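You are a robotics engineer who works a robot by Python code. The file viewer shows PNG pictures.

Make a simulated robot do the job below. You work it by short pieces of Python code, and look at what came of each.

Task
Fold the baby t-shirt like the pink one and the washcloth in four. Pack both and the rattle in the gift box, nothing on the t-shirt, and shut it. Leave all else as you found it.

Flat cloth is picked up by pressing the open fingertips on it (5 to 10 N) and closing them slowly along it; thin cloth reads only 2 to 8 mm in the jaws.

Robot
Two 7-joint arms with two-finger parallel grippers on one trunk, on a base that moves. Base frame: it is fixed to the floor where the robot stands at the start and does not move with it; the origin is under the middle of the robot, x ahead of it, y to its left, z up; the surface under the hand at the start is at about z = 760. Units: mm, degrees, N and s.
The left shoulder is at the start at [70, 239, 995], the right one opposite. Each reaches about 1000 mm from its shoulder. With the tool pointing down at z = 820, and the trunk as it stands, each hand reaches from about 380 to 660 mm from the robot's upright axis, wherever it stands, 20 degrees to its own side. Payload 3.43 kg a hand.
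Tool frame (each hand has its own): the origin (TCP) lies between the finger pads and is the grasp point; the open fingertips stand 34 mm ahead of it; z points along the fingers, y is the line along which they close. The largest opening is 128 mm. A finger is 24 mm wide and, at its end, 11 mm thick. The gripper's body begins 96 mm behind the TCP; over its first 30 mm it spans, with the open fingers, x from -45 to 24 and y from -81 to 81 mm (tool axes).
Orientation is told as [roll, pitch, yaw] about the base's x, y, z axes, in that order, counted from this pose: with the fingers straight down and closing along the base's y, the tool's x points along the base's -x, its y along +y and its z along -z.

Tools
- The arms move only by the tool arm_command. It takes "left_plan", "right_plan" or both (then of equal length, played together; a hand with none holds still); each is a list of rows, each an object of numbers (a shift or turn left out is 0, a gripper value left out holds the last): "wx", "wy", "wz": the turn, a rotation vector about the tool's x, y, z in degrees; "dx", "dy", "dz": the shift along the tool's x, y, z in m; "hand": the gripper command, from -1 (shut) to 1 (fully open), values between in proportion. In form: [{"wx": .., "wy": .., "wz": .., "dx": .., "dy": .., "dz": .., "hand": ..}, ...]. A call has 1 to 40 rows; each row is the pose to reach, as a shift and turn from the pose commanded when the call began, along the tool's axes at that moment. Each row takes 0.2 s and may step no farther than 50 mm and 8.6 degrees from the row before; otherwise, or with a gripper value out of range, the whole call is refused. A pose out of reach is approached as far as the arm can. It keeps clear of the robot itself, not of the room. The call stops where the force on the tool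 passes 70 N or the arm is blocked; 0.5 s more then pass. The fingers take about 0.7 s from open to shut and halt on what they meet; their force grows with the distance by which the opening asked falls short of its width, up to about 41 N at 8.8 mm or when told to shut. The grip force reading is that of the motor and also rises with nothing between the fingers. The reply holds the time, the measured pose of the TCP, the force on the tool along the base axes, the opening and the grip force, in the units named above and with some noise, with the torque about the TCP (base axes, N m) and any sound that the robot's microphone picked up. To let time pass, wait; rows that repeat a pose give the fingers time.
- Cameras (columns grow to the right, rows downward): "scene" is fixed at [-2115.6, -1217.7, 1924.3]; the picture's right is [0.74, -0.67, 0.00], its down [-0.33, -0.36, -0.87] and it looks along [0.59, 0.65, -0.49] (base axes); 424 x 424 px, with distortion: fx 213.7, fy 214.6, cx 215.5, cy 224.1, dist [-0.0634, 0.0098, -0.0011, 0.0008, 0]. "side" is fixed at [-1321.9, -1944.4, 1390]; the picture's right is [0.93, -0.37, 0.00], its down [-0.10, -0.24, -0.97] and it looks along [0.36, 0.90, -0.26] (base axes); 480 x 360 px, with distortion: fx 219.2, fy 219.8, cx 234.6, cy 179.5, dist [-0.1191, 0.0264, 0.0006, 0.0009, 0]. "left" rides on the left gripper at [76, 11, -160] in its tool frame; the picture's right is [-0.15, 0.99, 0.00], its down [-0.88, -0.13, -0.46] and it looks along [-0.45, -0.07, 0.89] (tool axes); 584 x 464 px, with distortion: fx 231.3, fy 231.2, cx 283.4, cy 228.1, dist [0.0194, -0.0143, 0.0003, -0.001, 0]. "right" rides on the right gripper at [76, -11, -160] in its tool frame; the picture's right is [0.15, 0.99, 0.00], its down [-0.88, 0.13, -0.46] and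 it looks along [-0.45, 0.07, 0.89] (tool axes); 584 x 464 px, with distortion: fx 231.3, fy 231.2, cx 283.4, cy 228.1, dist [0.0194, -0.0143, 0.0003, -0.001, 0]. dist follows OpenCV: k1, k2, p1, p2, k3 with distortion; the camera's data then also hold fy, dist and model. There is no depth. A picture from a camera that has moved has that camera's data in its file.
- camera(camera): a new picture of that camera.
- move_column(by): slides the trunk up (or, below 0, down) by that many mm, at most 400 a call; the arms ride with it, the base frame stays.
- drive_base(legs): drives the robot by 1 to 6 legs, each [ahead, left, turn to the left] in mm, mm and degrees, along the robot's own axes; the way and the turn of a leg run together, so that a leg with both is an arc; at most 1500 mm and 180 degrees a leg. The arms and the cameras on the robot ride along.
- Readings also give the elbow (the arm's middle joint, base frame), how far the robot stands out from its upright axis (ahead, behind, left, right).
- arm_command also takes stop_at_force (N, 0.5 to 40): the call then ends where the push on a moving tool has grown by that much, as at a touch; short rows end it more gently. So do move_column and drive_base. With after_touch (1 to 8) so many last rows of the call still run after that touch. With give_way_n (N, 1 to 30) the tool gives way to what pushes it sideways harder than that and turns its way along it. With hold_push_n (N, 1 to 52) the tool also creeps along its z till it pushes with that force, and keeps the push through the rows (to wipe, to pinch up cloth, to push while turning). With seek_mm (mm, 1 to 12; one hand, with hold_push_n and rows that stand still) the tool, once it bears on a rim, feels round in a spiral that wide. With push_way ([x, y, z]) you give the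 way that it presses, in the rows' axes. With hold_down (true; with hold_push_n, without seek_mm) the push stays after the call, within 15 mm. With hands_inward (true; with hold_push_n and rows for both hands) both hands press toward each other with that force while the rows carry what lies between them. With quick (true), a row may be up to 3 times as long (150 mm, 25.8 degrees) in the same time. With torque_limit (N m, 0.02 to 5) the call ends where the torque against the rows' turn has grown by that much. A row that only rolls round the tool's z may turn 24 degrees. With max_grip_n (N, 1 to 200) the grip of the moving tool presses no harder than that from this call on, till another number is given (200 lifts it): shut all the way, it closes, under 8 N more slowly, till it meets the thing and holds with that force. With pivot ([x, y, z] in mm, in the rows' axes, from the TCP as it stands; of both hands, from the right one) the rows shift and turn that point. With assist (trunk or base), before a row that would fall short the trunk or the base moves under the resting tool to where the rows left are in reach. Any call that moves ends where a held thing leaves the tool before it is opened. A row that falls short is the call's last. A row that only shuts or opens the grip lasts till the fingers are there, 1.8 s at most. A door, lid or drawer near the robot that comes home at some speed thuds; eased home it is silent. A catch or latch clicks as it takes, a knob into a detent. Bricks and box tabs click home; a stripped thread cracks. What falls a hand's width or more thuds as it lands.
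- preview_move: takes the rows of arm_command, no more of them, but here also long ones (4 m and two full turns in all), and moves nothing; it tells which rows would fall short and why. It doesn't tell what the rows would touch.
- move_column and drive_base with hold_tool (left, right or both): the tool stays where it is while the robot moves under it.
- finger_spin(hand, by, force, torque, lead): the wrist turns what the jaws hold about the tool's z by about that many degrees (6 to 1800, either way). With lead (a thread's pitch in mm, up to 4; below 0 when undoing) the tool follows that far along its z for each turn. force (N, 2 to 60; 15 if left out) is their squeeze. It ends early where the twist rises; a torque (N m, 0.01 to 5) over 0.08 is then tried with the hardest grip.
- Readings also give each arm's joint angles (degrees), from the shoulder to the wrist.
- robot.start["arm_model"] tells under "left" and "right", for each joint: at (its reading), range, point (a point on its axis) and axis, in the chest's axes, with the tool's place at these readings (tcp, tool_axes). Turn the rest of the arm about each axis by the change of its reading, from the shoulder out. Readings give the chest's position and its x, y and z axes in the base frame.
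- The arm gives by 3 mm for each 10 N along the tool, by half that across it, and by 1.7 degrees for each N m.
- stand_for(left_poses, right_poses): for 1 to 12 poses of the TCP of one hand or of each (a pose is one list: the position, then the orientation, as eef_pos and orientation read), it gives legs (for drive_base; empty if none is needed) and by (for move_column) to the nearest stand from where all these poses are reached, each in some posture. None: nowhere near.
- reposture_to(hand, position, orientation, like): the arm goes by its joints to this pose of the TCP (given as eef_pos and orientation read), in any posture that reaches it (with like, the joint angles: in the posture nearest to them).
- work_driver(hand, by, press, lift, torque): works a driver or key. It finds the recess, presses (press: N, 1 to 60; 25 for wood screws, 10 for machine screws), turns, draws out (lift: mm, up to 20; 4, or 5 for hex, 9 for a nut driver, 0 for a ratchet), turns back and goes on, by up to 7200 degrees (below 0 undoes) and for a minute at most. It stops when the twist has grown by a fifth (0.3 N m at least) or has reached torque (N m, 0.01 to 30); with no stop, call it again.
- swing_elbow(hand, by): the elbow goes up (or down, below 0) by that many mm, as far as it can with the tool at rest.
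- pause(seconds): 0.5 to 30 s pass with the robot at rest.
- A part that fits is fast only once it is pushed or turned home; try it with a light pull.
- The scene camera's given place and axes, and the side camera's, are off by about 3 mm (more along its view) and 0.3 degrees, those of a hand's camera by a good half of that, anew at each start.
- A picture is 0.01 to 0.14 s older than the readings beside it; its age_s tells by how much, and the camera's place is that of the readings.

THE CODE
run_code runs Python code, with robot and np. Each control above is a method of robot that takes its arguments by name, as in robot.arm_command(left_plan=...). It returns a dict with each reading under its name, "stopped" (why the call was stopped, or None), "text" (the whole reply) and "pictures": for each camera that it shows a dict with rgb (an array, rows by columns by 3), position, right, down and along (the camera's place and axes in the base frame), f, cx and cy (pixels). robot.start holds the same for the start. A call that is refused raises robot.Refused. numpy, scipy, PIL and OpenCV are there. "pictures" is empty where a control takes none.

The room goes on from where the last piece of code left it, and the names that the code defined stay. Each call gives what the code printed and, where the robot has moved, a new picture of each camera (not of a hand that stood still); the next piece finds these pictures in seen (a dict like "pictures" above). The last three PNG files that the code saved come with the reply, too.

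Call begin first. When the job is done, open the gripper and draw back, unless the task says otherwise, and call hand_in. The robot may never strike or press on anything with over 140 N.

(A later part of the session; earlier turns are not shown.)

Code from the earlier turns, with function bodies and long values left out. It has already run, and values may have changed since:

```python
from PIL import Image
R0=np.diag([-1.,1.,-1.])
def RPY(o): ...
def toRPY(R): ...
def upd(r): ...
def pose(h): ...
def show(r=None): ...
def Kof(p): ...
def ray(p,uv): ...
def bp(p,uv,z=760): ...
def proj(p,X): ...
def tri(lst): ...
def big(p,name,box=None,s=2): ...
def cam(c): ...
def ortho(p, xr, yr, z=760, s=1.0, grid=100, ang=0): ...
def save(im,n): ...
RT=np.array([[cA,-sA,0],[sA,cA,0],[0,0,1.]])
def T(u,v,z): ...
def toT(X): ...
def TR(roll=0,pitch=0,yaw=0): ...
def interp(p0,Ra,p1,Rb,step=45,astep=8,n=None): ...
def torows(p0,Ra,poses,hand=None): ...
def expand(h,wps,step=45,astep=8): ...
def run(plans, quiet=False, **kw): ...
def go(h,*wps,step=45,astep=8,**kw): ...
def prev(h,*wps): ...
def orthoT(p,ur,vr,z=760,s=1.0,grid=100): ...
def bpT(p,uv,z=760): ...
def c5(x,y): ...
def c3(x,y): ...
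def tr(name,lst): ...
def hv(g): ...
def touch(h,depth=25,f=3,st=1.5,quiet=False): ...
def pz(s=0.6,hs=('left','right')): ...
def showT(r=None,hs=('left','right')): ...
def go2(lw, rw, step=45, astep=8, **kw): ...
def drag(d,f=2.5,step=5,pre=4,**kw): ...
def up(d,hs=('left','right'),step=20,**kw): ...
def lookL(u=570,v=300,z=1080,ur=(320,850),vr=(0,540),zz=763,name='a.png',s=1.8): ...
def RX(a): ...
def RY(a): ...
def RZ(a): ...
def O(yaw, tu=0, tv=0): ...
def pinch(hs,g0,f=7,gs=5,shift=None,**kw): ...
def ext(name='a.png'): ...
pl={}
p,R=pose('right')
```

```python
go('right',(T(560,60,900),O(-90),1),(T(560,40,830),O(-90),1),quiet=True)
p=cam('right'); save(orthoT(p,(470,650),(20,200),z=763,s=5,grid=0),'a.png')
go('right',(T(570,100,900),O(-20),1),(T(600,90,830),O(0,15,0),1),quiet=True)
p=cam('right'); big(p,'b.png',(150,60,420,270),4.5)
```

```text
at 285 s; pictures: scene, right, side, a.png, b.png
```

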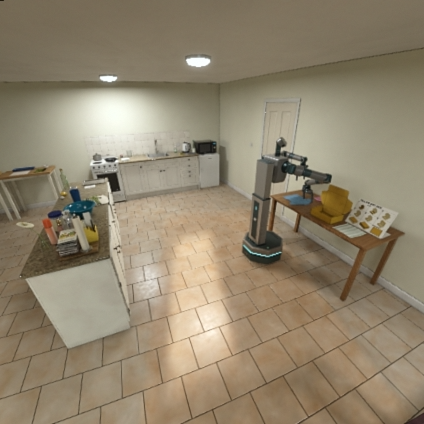

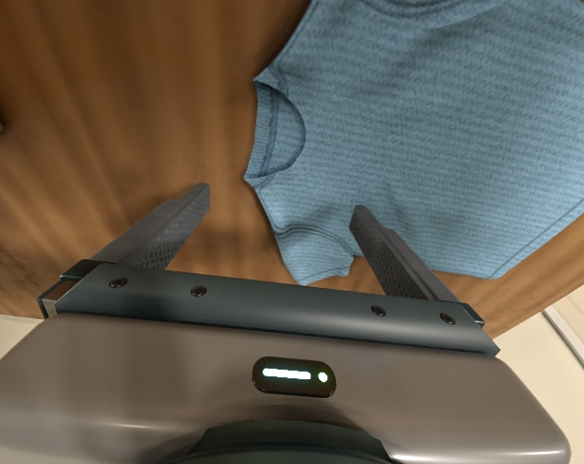

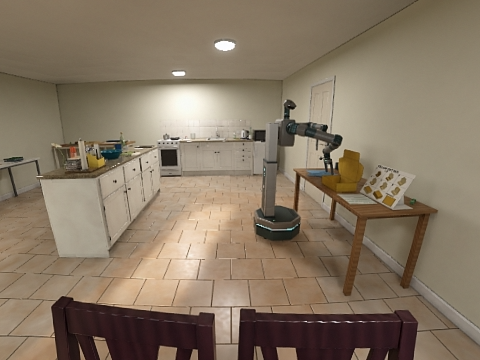

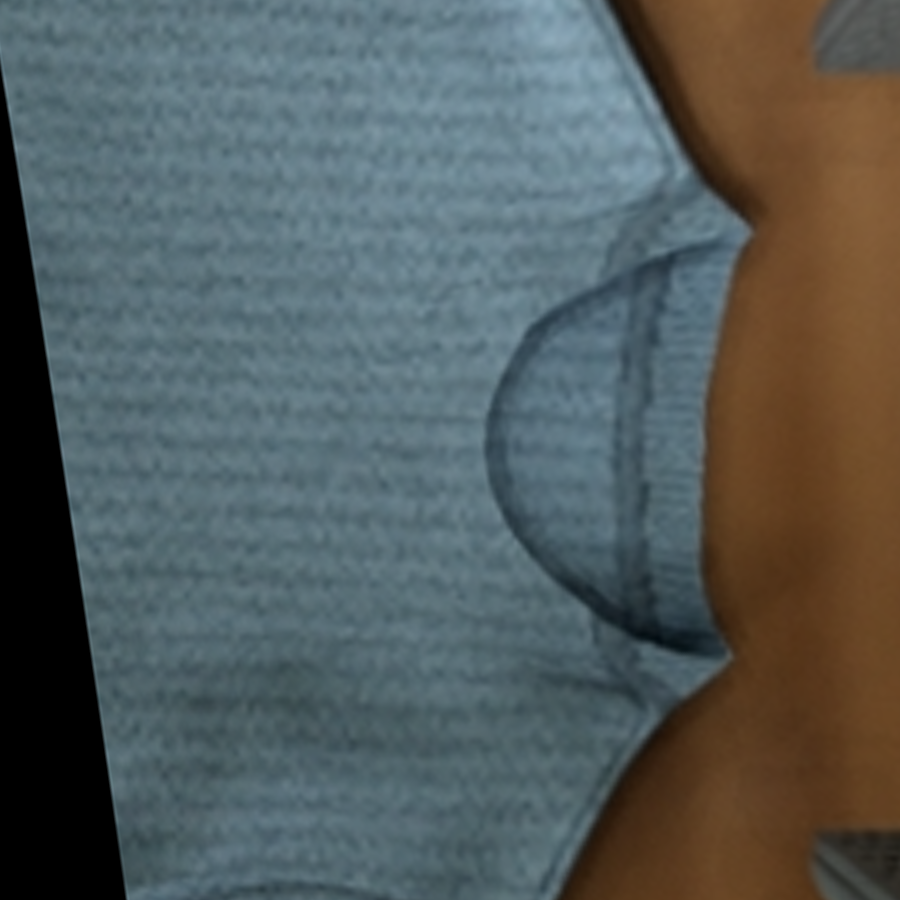

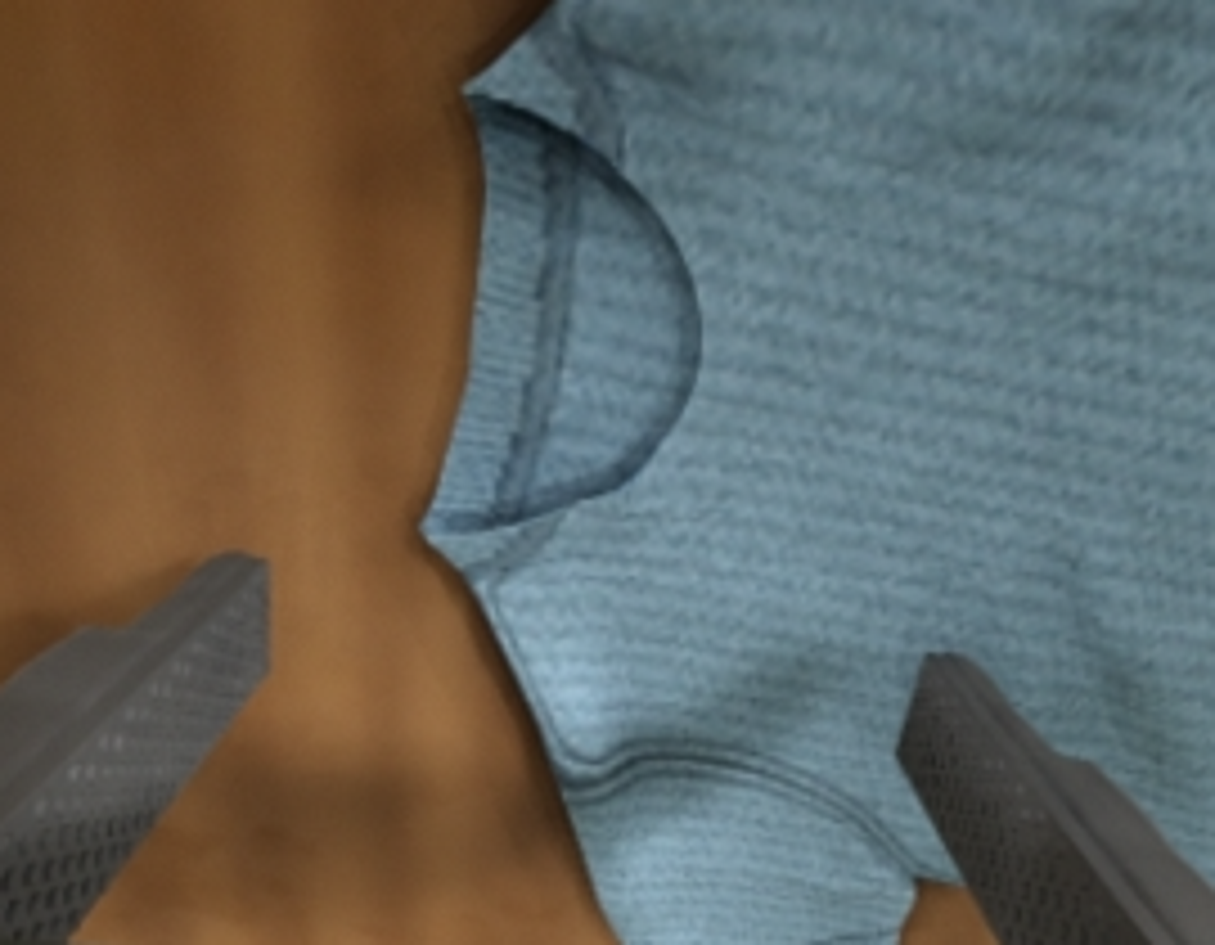

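```python
def OA(az,tilt,spin=0):
    # fingers tilted by `tilt` toward azimuth az (from +u toward +v); spin=0: camera underneath/behind
    return RT@RZ(az)@RY(-tilt)@RZ(spin)@R0
for az in (20,35,55):
    w=[(T(600,120,900),OA(0,30)),(T(560,85,0)+RT@RZ(az)@np.array([65,0,832]),OA(az,62))]
    print(az); prev('right',*w)
```

```text
20
right hand would fall short: row 2, 3 (row 2: joint 5 at its end (1 is at the shoulder); short by 12.0 mm and 6.0 degrees; another posture of the arm reaches the last pose; with assist the robot looks for a place from which the rows are in reach)
35
right hand would fall short: row 3, 4 (row 3: joint 5 at its end (1 is at the shoulder); short by 25.0 mm and 17.0 degrees; another posture of the arm reaches the last pose; with assist the robot looks for a place from which the rows are in reach)
55
every row is in reach
at 285 s; pictures: scene, side
```

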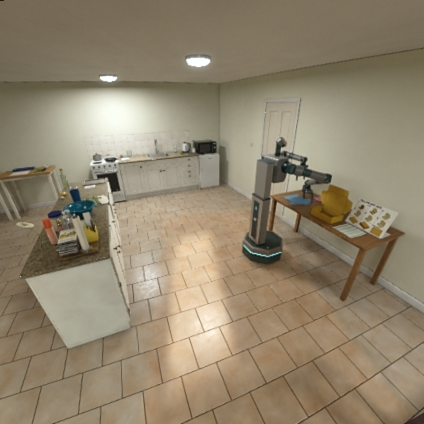

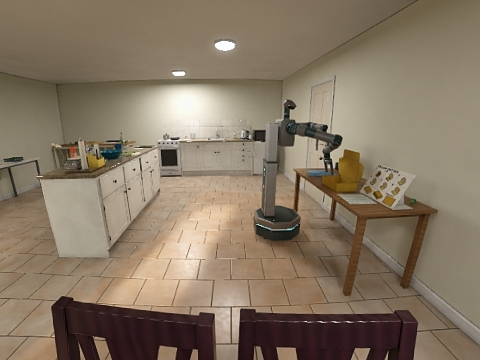

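```python
go('left',(T(580,450,1050),O(180)),quiet=True)
az=55
go('right',(T(600,120,900),OA(0,30)),(T(560,85,0)+RT@RZ(az)@np.array([65,0,832]),OA(az,62)),step=30,astep=6)
p=cam('right')
Image.fromarray(p['rgb'][0:230,100:480]).rotate(180).resize((1330,805),Image.LANCZOS).save('a.png')
```

```text
right T [595.5 137.9 831. ] [ -0.5 -62.2  55.5] F [ 0.1  0.3 -0.3] gap 128.1 gf 0.0 J [  33   46  -74  106 -152   14 -161] elb [ 294. -298. 1048.]
     | t 292.8 | base [ 44. 234.] -0.2 chest 1308.2
at 293 s; pictures: scene, right, left, side, a.png
```

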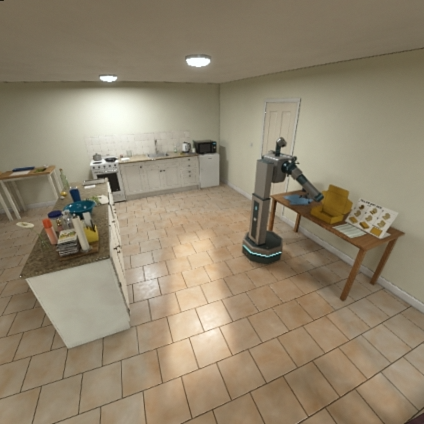

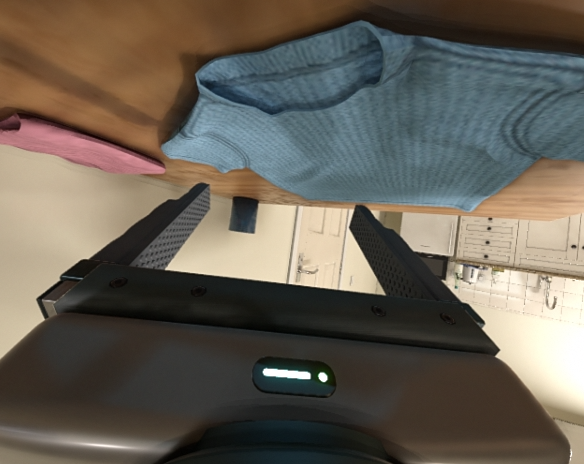

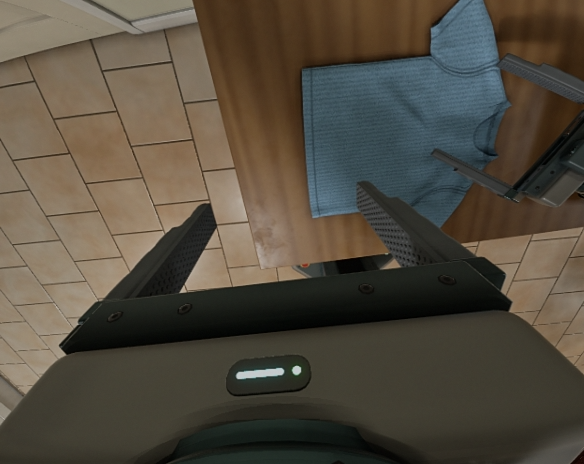

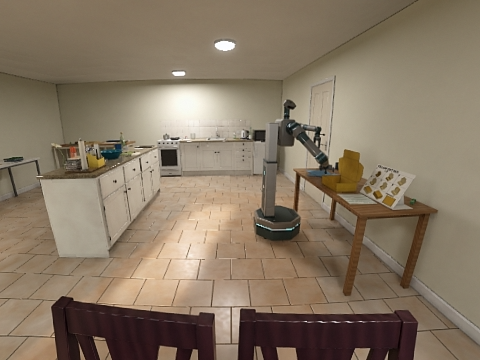

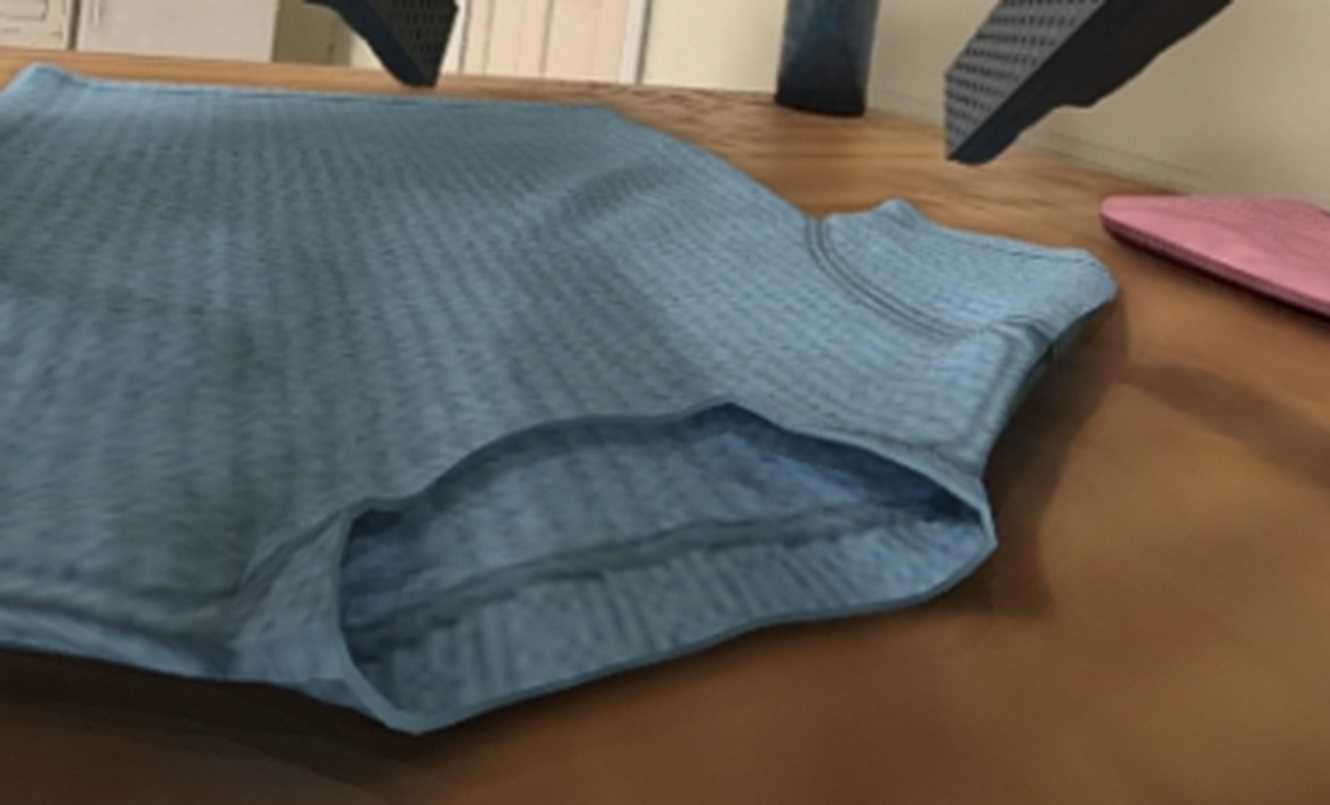

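```python
go('right',(T(580,120,920),OA(20,30)),(T(470,0,1050),O(-30)),(T(450,-30,1200),O(-60)),quiet=True)
go('left',(T(620,420,1100),O(180)),quiet=True)
r=upd(robot.drive_base(legs=[[70,-100,0]])); showT()
r=upd(robot.move_column(by=-80)); showT()
w=[(T(780,250,1000),O(225)),(T(860,130,900),OA(-90,40)),(T(885,40,850),OA(-90,60))]
prev('left',*w)
```

```text
left T [ 688.3  320.5 1099.2] [  -0.3   -0.1 -179.8] F [-0.5 -0.6 -0.4] gap 128.0 gf 0.1 J [ 94  40 -91 108 -87  91  69] elb [ 530.  619. 1333.]
right T [ 522.8 -131.  1200.5] [ -0.4   0.1 -60.2] F [ 0.2 -0.   0. ] gap 128.1 gf 0.0 J [ 96  56 -72 135 -71 104 -38] elb [ 440. -447. 1346.]
     | t 300.4 | base [113. 130.] -0.1 chest 1309.0 
left T [ 688.9  319.3 1021.1] [  -0.3   -0.1 -179.8] F [ 0.4 -0.6  0.3] gap 128.0 gf 0.0 J [ 94  40 -91 108 -87  91  69] elb [ 529.  619. 1252.]
right T [ 521.5 -131.9 1121.8] [ -0.3   0.1 -60.2] F [-0.4  0.7 -0.4] gap 128.1 gf 0.0 J [ 96  56 -72 135 -71 104 -38] elb [ 441. -447. 1268.]
     | t 302.0 | base [113. 130.] -0.2 chest 1229.6 
every row is in reach
at 302 s; pictures: scene, right, left, side
```

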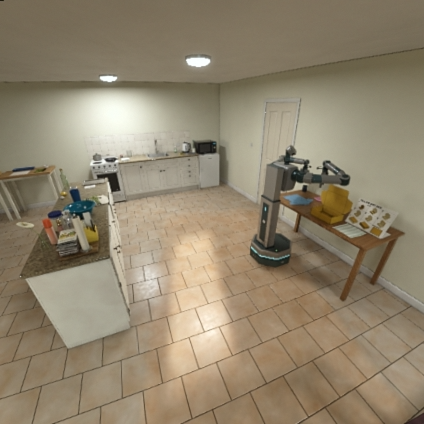

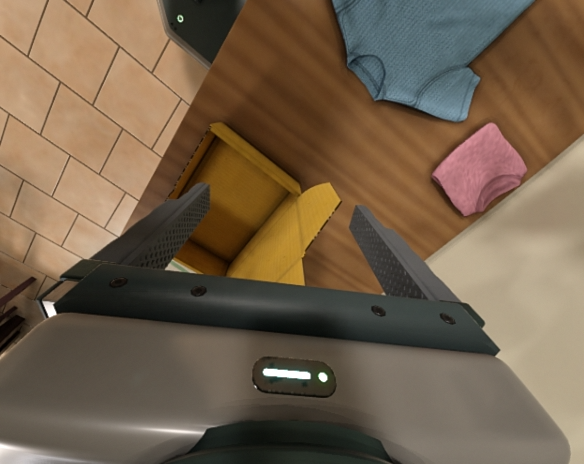

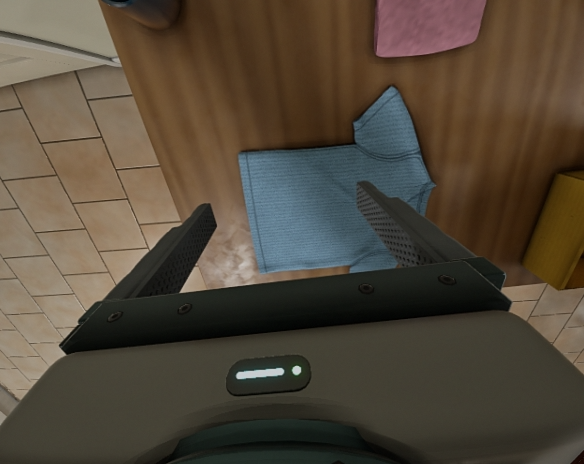

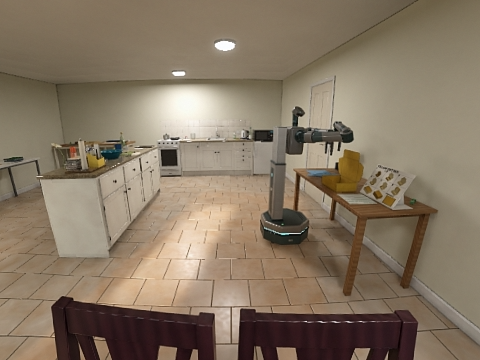

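```python
go('left',*w[:2],step=30,astep=6,stop_at_force=None) if False else go('left',*w[:2],step=30,astep=6)
p=cam('left')
Image.fromarray(p['rgb'][0:280,80:480]).rotate(180).resize((1200,840),Image.LANCZOS).save('a.png')
go('left',w[2],step=20,astep=5)
p=cam('left');PK=p
Image.fromarray(p['rgb'][0:250,60:480]).rotate(180).resize((1344,800),Image.LANCZOS).save('b.png')
```

```text
left T [860.2 131.4 898.4] [ -0.3 -39.9 -90. ] F [ 0.2 -0.5  0.3] gap 128.0 gf 0.1 J [ 72  19 -77  60 -75  63 121] elb [ 582.  478. 1105.]
     | t 306.7 | base [113. 130.] -0.2 chest 1229.1 
left T [885.5  39.4 851. ] [  0.5 -60.1 -90.2] F [ 0.   0.  -0.4] gap 128.0 gf 0.1 J [ 64   3 -64  31 -62  62  93] elb [ 573.  360. 1053.]
     | t 308.8 | base [113. 130.] -0.2 chest 1229.1
at 309 s; pictures: scene, left, side, a.png, b.png
```

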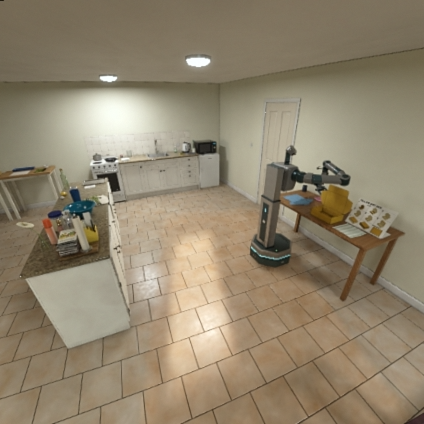

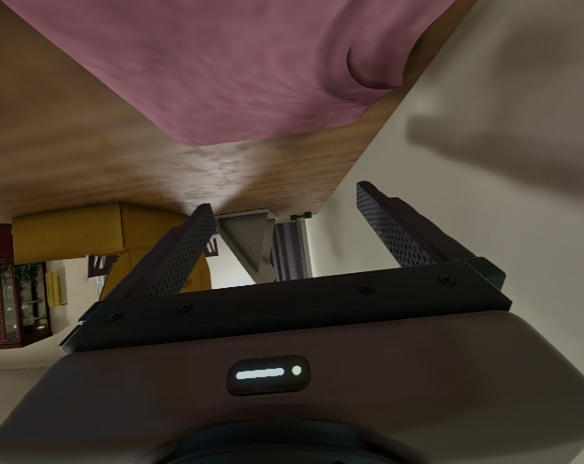

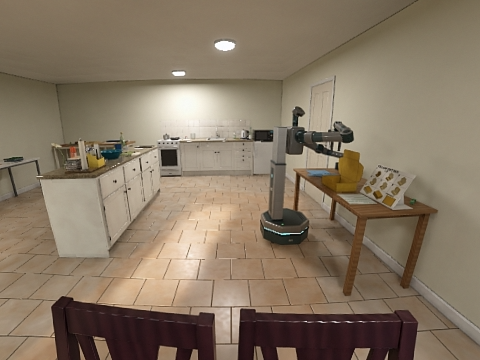

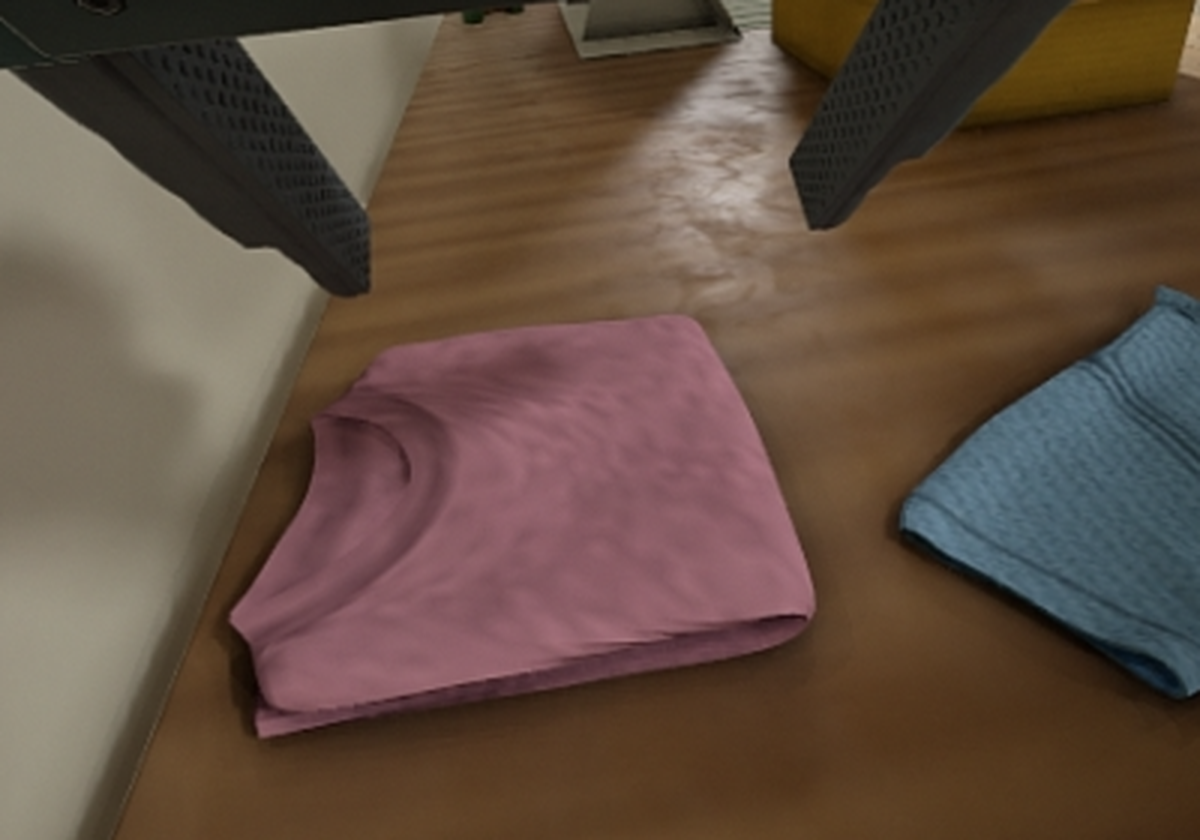

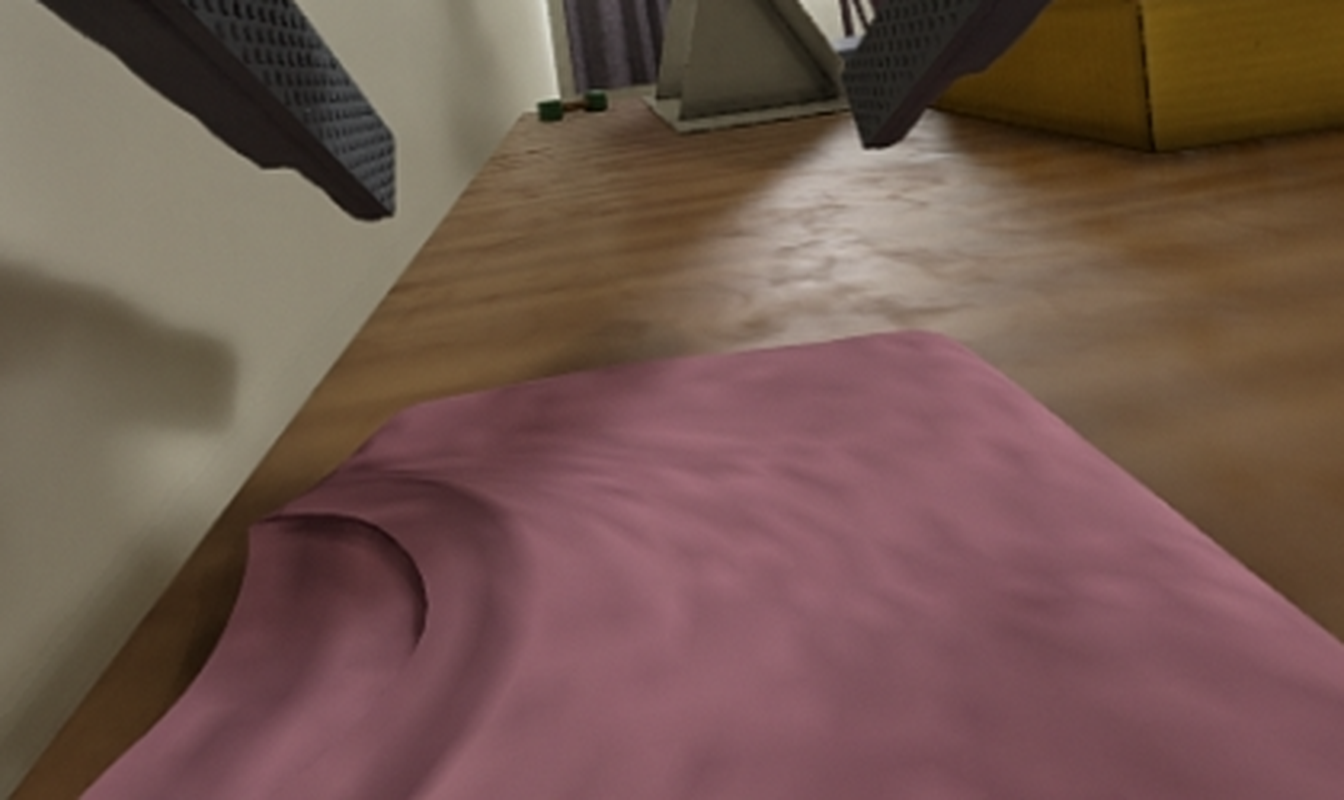

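```python
go('left',(T(860,130,900),OA(-90,40)),(T(780,250,1000),O(225)),(T(660,320,1020),O(180)),quiet=True)
r=upd(robot.move_column(by=70))
r=upd(robot.drive_base(legs=[[-70,100,0]])); showT()
go('left',(T(568,270,860),O(180),hv(24)),(T(568,270,812),None),quiet=True)
touch('left',22)
pinch(['left'],24,f=5)
go('left',(T(568,270,845),None),step=10)
az=55
go('right',(T(500,40,1000),O(-30)),(T(560,80,900),OA(0,30)),(T(560,70,0)+RT@RZ(az)@np.array([30,0,822]),OA(az,64)),step=30,astep=6)
p=cam('right')
Image.fromarray(p['rgb'][20:250,100:480]).rotate(180).resize((1330,805),Image.LANCZOS).save('a.png')
```

```text
left T [ 589.7  418.6 1089.3] [ -0.1   0.1 180. ] F [ 0.6 -0.5  0.1] gap 128.0 gf 0.1 J [ 94  42 -91 114 -87  90  73] elb [ 454.  732. 1323.]
right T [ 452.8  -32.3 1190.5] [ -0.4   0.1 -60.2] F [-0.2  0.6 -0.1] gap 128.1 gf 0.1 J [ 96  56 -72 135 -71 104 -38] elb [ 370. -348. 1335.]
     | t 316.2 | base [ 43. 231.] -0.4 chest 1299.9 
left T [567.8 270.5 798.7] [  -0.2   -0.1 -179.9] F [-0.3  1.   1.4] gap 24.7 gf 0.1 J [  69   20 -103   97 -113   73   83] elb [ 497.  581. 1145.]
    stopped in row 14 (left hand): the force on the tool changed by as much as was asked; the commanded pose now l | t 321.8 | base [ 43. 231.] -0.4 chest 1298.8 
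left T [567.4 270.3 798.4] [  0.2   0.2 179.8] F [ 1.1 -0.9  4.5] gap 1.6 gf 34.8 J [  69   20 -103   97 -114   73   83] elb [ 496.  584. 1144.]
     | t 325.6 | base [ 43. 231.] -0.4 chest 1298.9 
left T [570.1 269.5 839.8] [  0.1   0.1 179.8] F [ 0.   0.3 -0.4] gap 1.6 gf 35.0 J [  72   21 -101  101 -111   77   84] elb [ 504.  592. 1168.]
     | t 328.2 | base [ 43. 231.] -0.4 chest 1298.9 
right T [578.2  95.7 822.2] [ -0.4 -64.3  55.5] F [ 0.3 -0.2  0.7] gap 128.1 gf 0.1 J [  30   52  -73  107 -147    8 -166] elb [ 264. -324. 1055.]
     | t 335.1 | base [ 43. 231.] -0.4 chest 1297.3
at 335 s; pictures: scene, right, left, side, a.png
```

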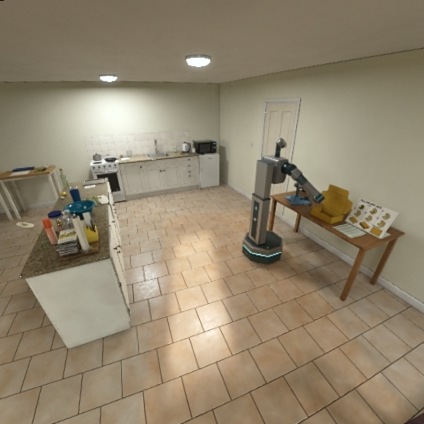

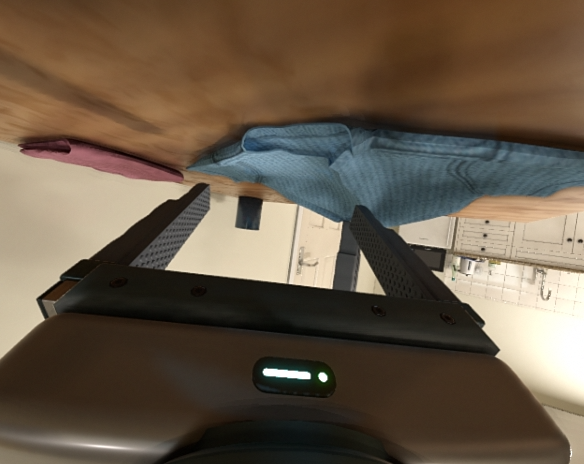

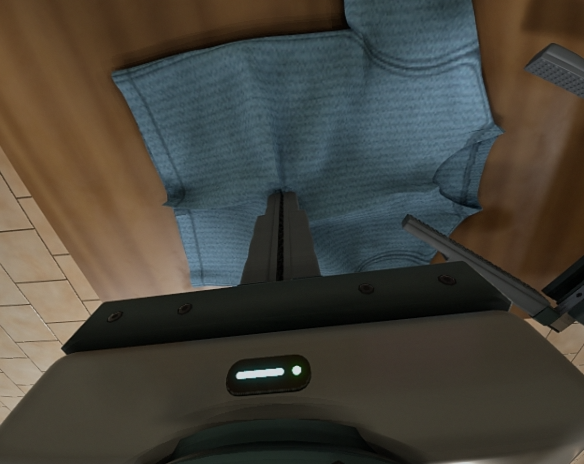

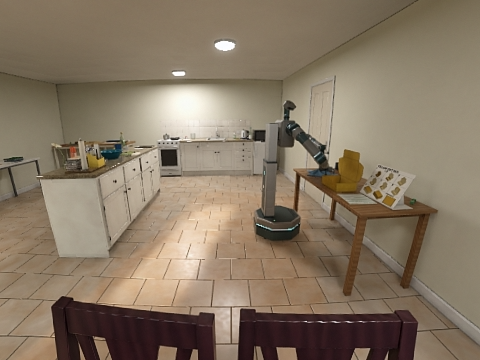

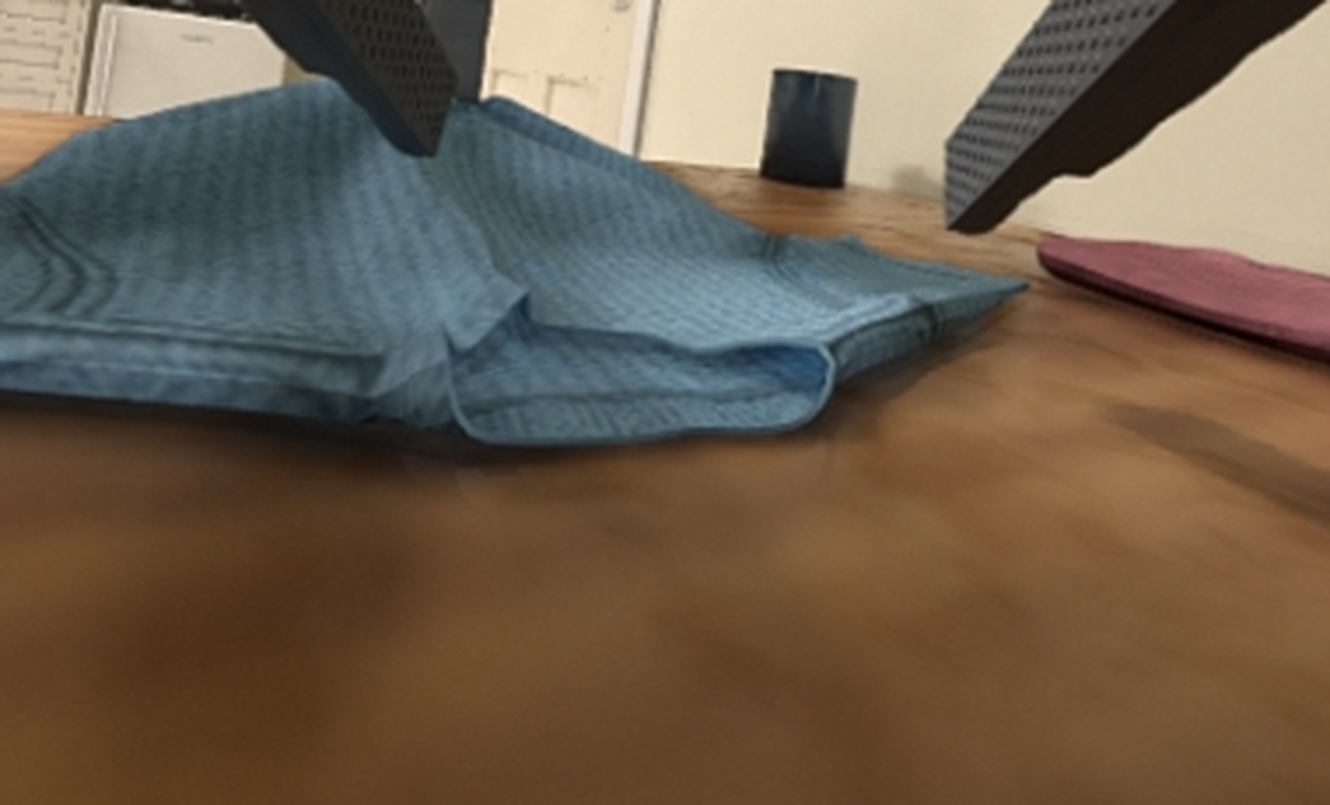

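```python
go('right',(T(560,80,920),OA(20,30)),(T(480,0,1000),O(-60)),quiet=True)
go('left',(T(568,270,801),None),step=10,quiet=True)
p,R=pose('left')
run({'left':[(p,R,hv(g)) for g in (12,24,36)]+[(p+[0,0,10],R,hv(36)),(p+[0,0,40],R,hv(36))]},quiet=True)
pL=lookL(v=260)
```

```text
at 346 s; pictures: scene, right, left, side, a.png
```

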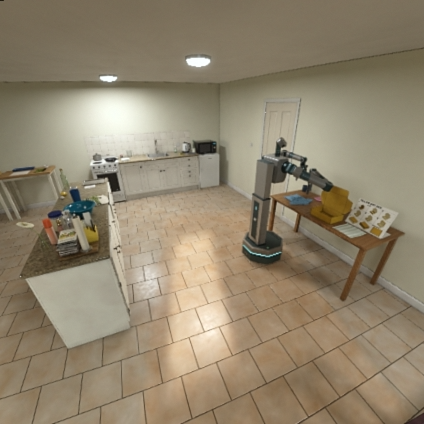

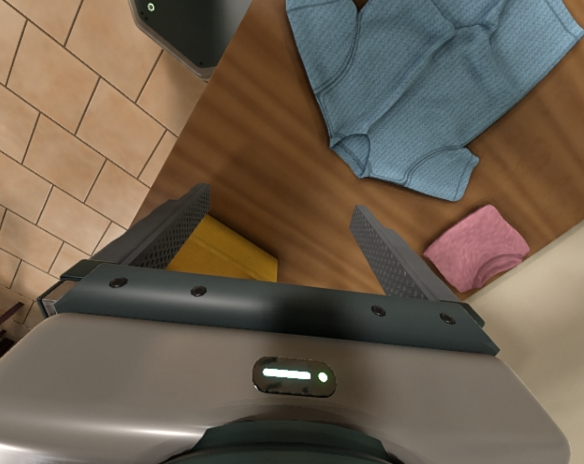

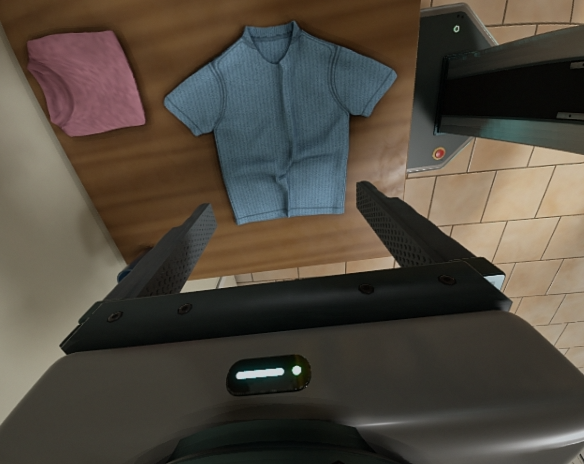

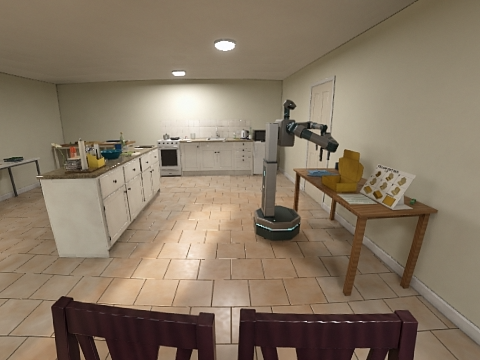

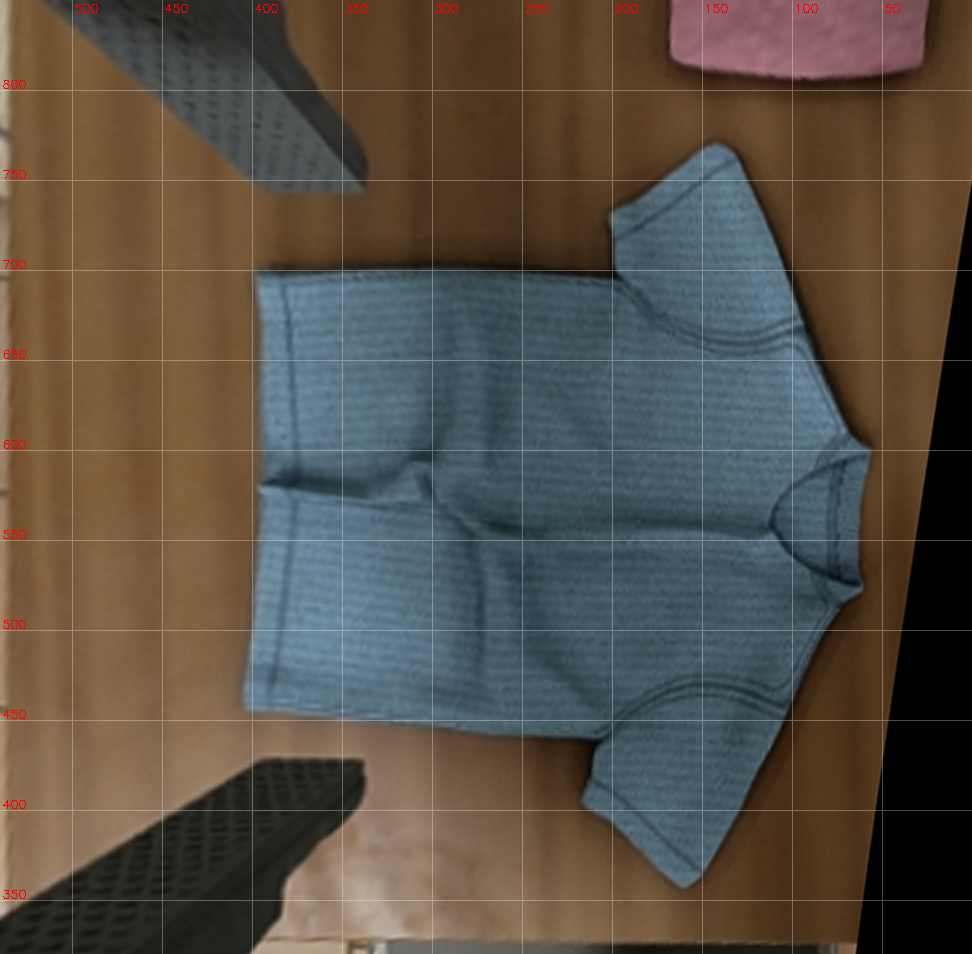

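```python
go('left',(T(680,105,900),O(180),hv(34)),(T(680,105,812),None),quiet=True)
go('right',(T(447,60,950),O(-20),hv(34)),(T(447,113,860),O(0)),(T(447,113,812),None),quiet=True)
touch('left',22); touch('right',22)
pinch(['left','right'],34)
big(cam('left'),'a.png',(200,90,380,260),4)
big(cam('right'),'b.png',(200,90,380,260),4)
```

```text
left T [681.8 105.1 797.3] [  -0.1    0.1 -179.7] F [ 0.6 -1.   2.1] gap 33.7 gf 0.0 J [  69   -9 -101   49 -101   71   62] elb [ 502.  370. 1150.]
    stopped in row 14 (left hand): the force on the tool changed by as much as was asked; the commanded pose now l | t 355.4 | base [ 43. 231.] -0.4 chest 1305.8 
right T [449.2 113.6 796.9] [0.4 0.  0.1] F [-0.2  0.8  1.8] gap 33.7 gf 0.7 J [  51   34  -90  120 -129   87  -94] elb [ 401. -218. 1067.]
    stopped in row 13 (right hand): the force on the tool changed by as much as was asked; the commanded pose now  | t 358.5 | base [ 43. 231.] -0.4 chest 1305.8 
left T [681.6 105.  796.9] [  -0.3    0.2 -179.6] F [0.3 1.7 7.4] gap 2.2 gf 41.1 J [  69   -9 -101   48 -101   71   62] elb [ 500.  368. 1153.]
right T [449.2 112.8 796.3] [0.5 0.1 0.3] F [0.4 0.8 6.7] gap 2.9 gf 41.7 J [  51   34  -90  120 -129   87  -94] elb [ 401. -218. 1067.]
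     | t 362.9 | base [ 43. 231.] -0.4 chest 1305.0
at 363 s; pictures: scene, right, left, side, a.png, b.png
```

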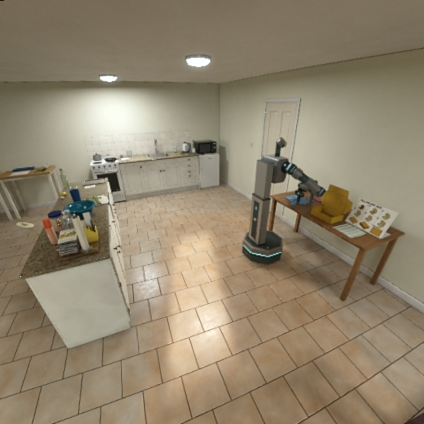

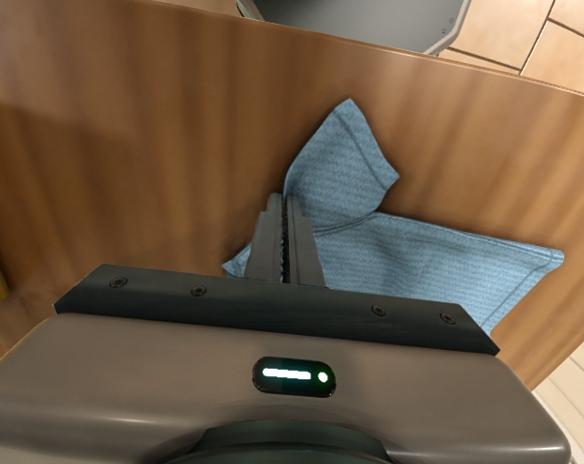

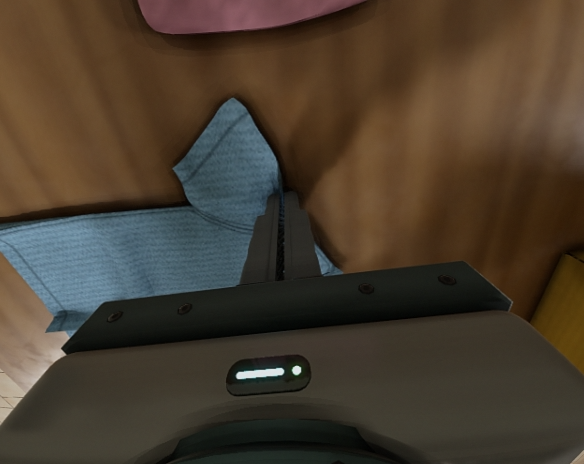

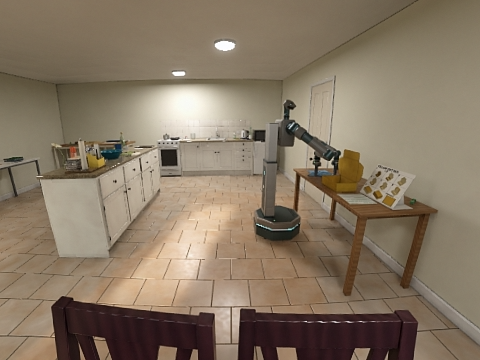

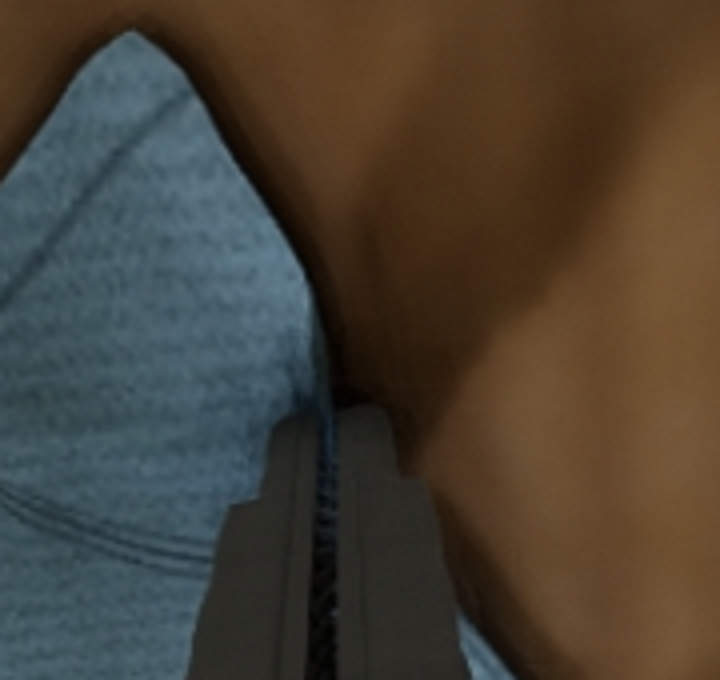

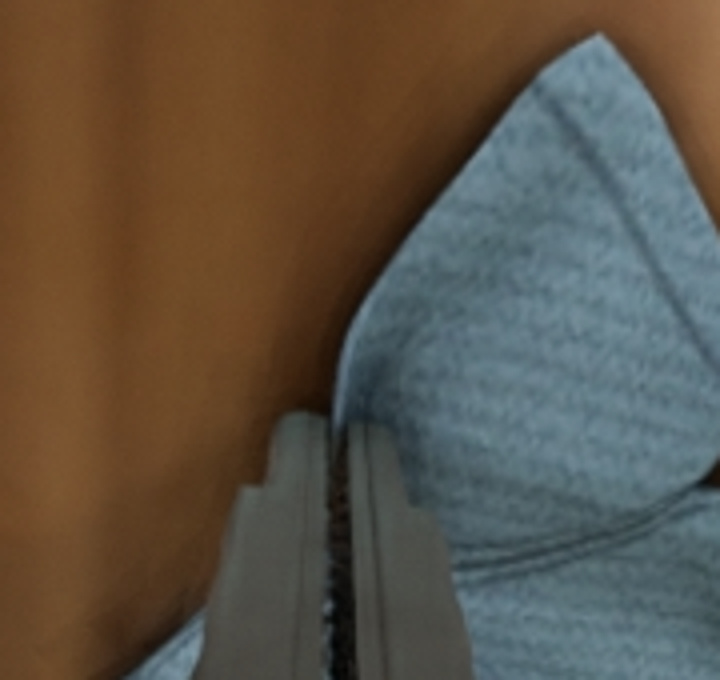

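```python
r=upd(robot.swing_elbow(hand='right',by=80)); showT(hs=['right'])
go2([(T(683,110,830),),(T(685,140,950),),(T(685,130,1050),),(T(685,90,1125),)],[(T(447,112,830),),(T(445,140,950),),(T(445,130,1050),),(T(445,90,1125),)],step=20)
pz(1.0)
ext()
```

```text
right T [449.1 113.  796.3] [0.4 0.  0.3] F [1.1 1.3 7. ] gap 2.9 gf 41.1 J [  66   32 -109  120 -125   74  -84] elb [ 451. -207. 1143.]
     | t 364.2 | base [ 43. 231.] -0.4 chest 1304.2 
left T [ 687.    90.6 1121.6] [  -0.2    0.1 -179.6] F [ 0.2 -0.2  0.5] gap 2.2 gf 41.0 J [ 95  -5 -88  64 -86  93  70] elb [ 530.  401. 1341.]
right T [ 445.6   90.1 1121.2] [ 0.2 -0.   0.3] F [ 0.3  1.1 -0.9] gap 2.8 gf 41.4 J [ 98  38 -87 137 -80  90 -81] elb [ 463. -244. 1353.]
     | t 369.3 | base [ 43. 231.] -0.4 chest 1300.9 
left T [ 685.1   91.4 1121.2] [  -0.2    0.1 -179.6] F [-0.5  0.3  0. ] gap 2.2 gf 41.4 J [ 95  -5 -88  64 -86  93  70] elb [ 530.  401. 1341.]
right T [ 445.7   90.3 1121.1] [ 0.2 -0.   0.3] F [ 0.9  0.2 -0.4] gap 2.8 gf 40.8 J [ 98  38 -87 137 -80  90 -81] elb [ 463. -244. 1353.]
     | t 370.3 | base [ 43. 231.] -0.4 chest 1300.9
at 370 s; pictures: scene, right, left, side, a.png
```

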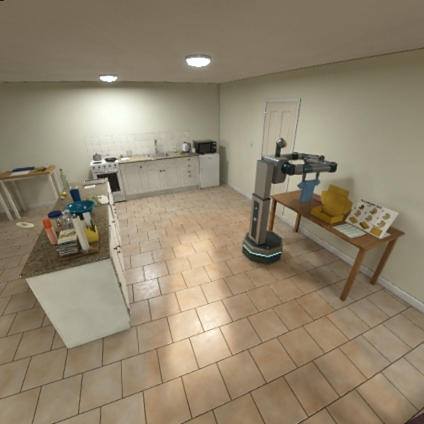

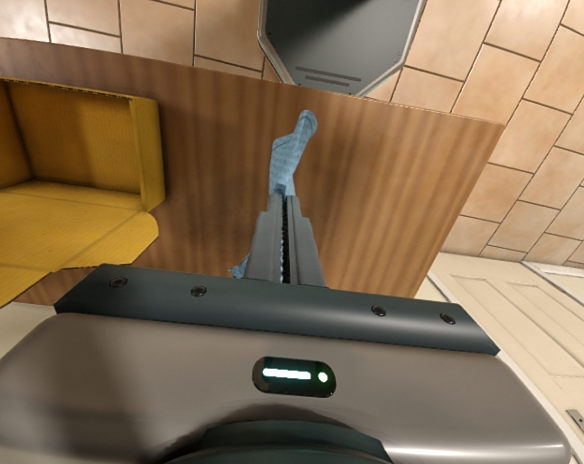

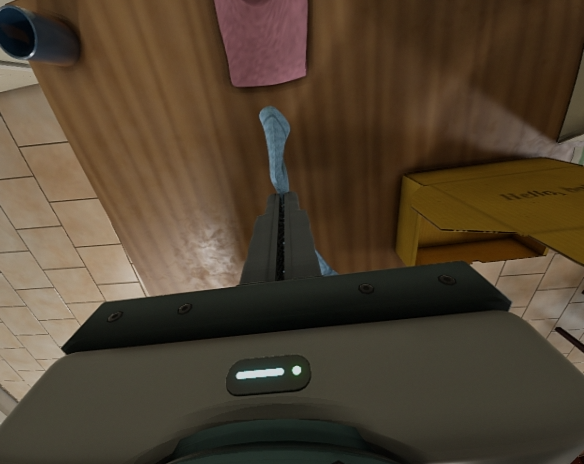

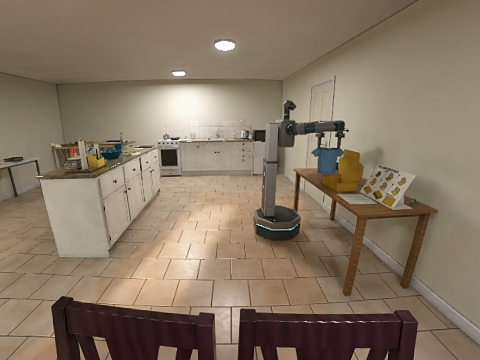

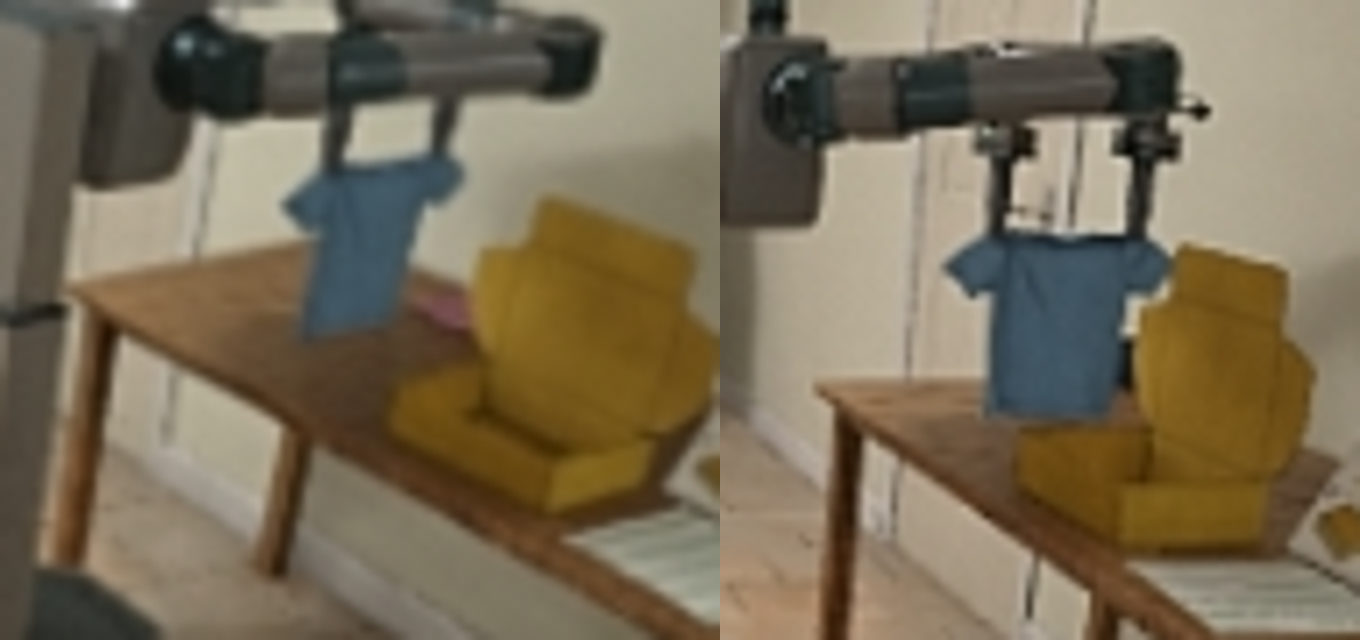

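```python
path=[(60,1120,0),(75,1098,0),(120,1060,-5),(220,965,-15),(320,870,-28),(400,815,-35),(425,801,-35)]
go2([(T(684,v,z),O(180,0,t)) for v,z,t in path],[(T(443,v,z),O(0,0,t)) for v,z,t in path],step=15)
ext()
```

```text
left T [684.9 388.3 821.5] [ 34.    0.2 179.8] F [-0.6  0.3 -0.7] gap 2.2 gf 40.5 J [ 58  38 -80  79 -82  55  28] elb [ 416.  713. 1117.]
right T [443.  381.7 830.3] [-33.   -0.3  -0.2] F [ 0.7 -0.1 -0.9] gap 2.8 gf 40.8 J [  66  -23 -110   69 -103  106  -81] elb [ 455.  190. 1136.]
     | t 379.7 | base [ 43. 231.] -0.4 chest 1300.3 ["right hand out of reach, approached as far as the arm can: row 35 (row 35: the arm would meet the robot's body; short by 10.0 mm and 1.0 degrees)"]
at 380 s; pictures: scene, right, left, side, a.png
```

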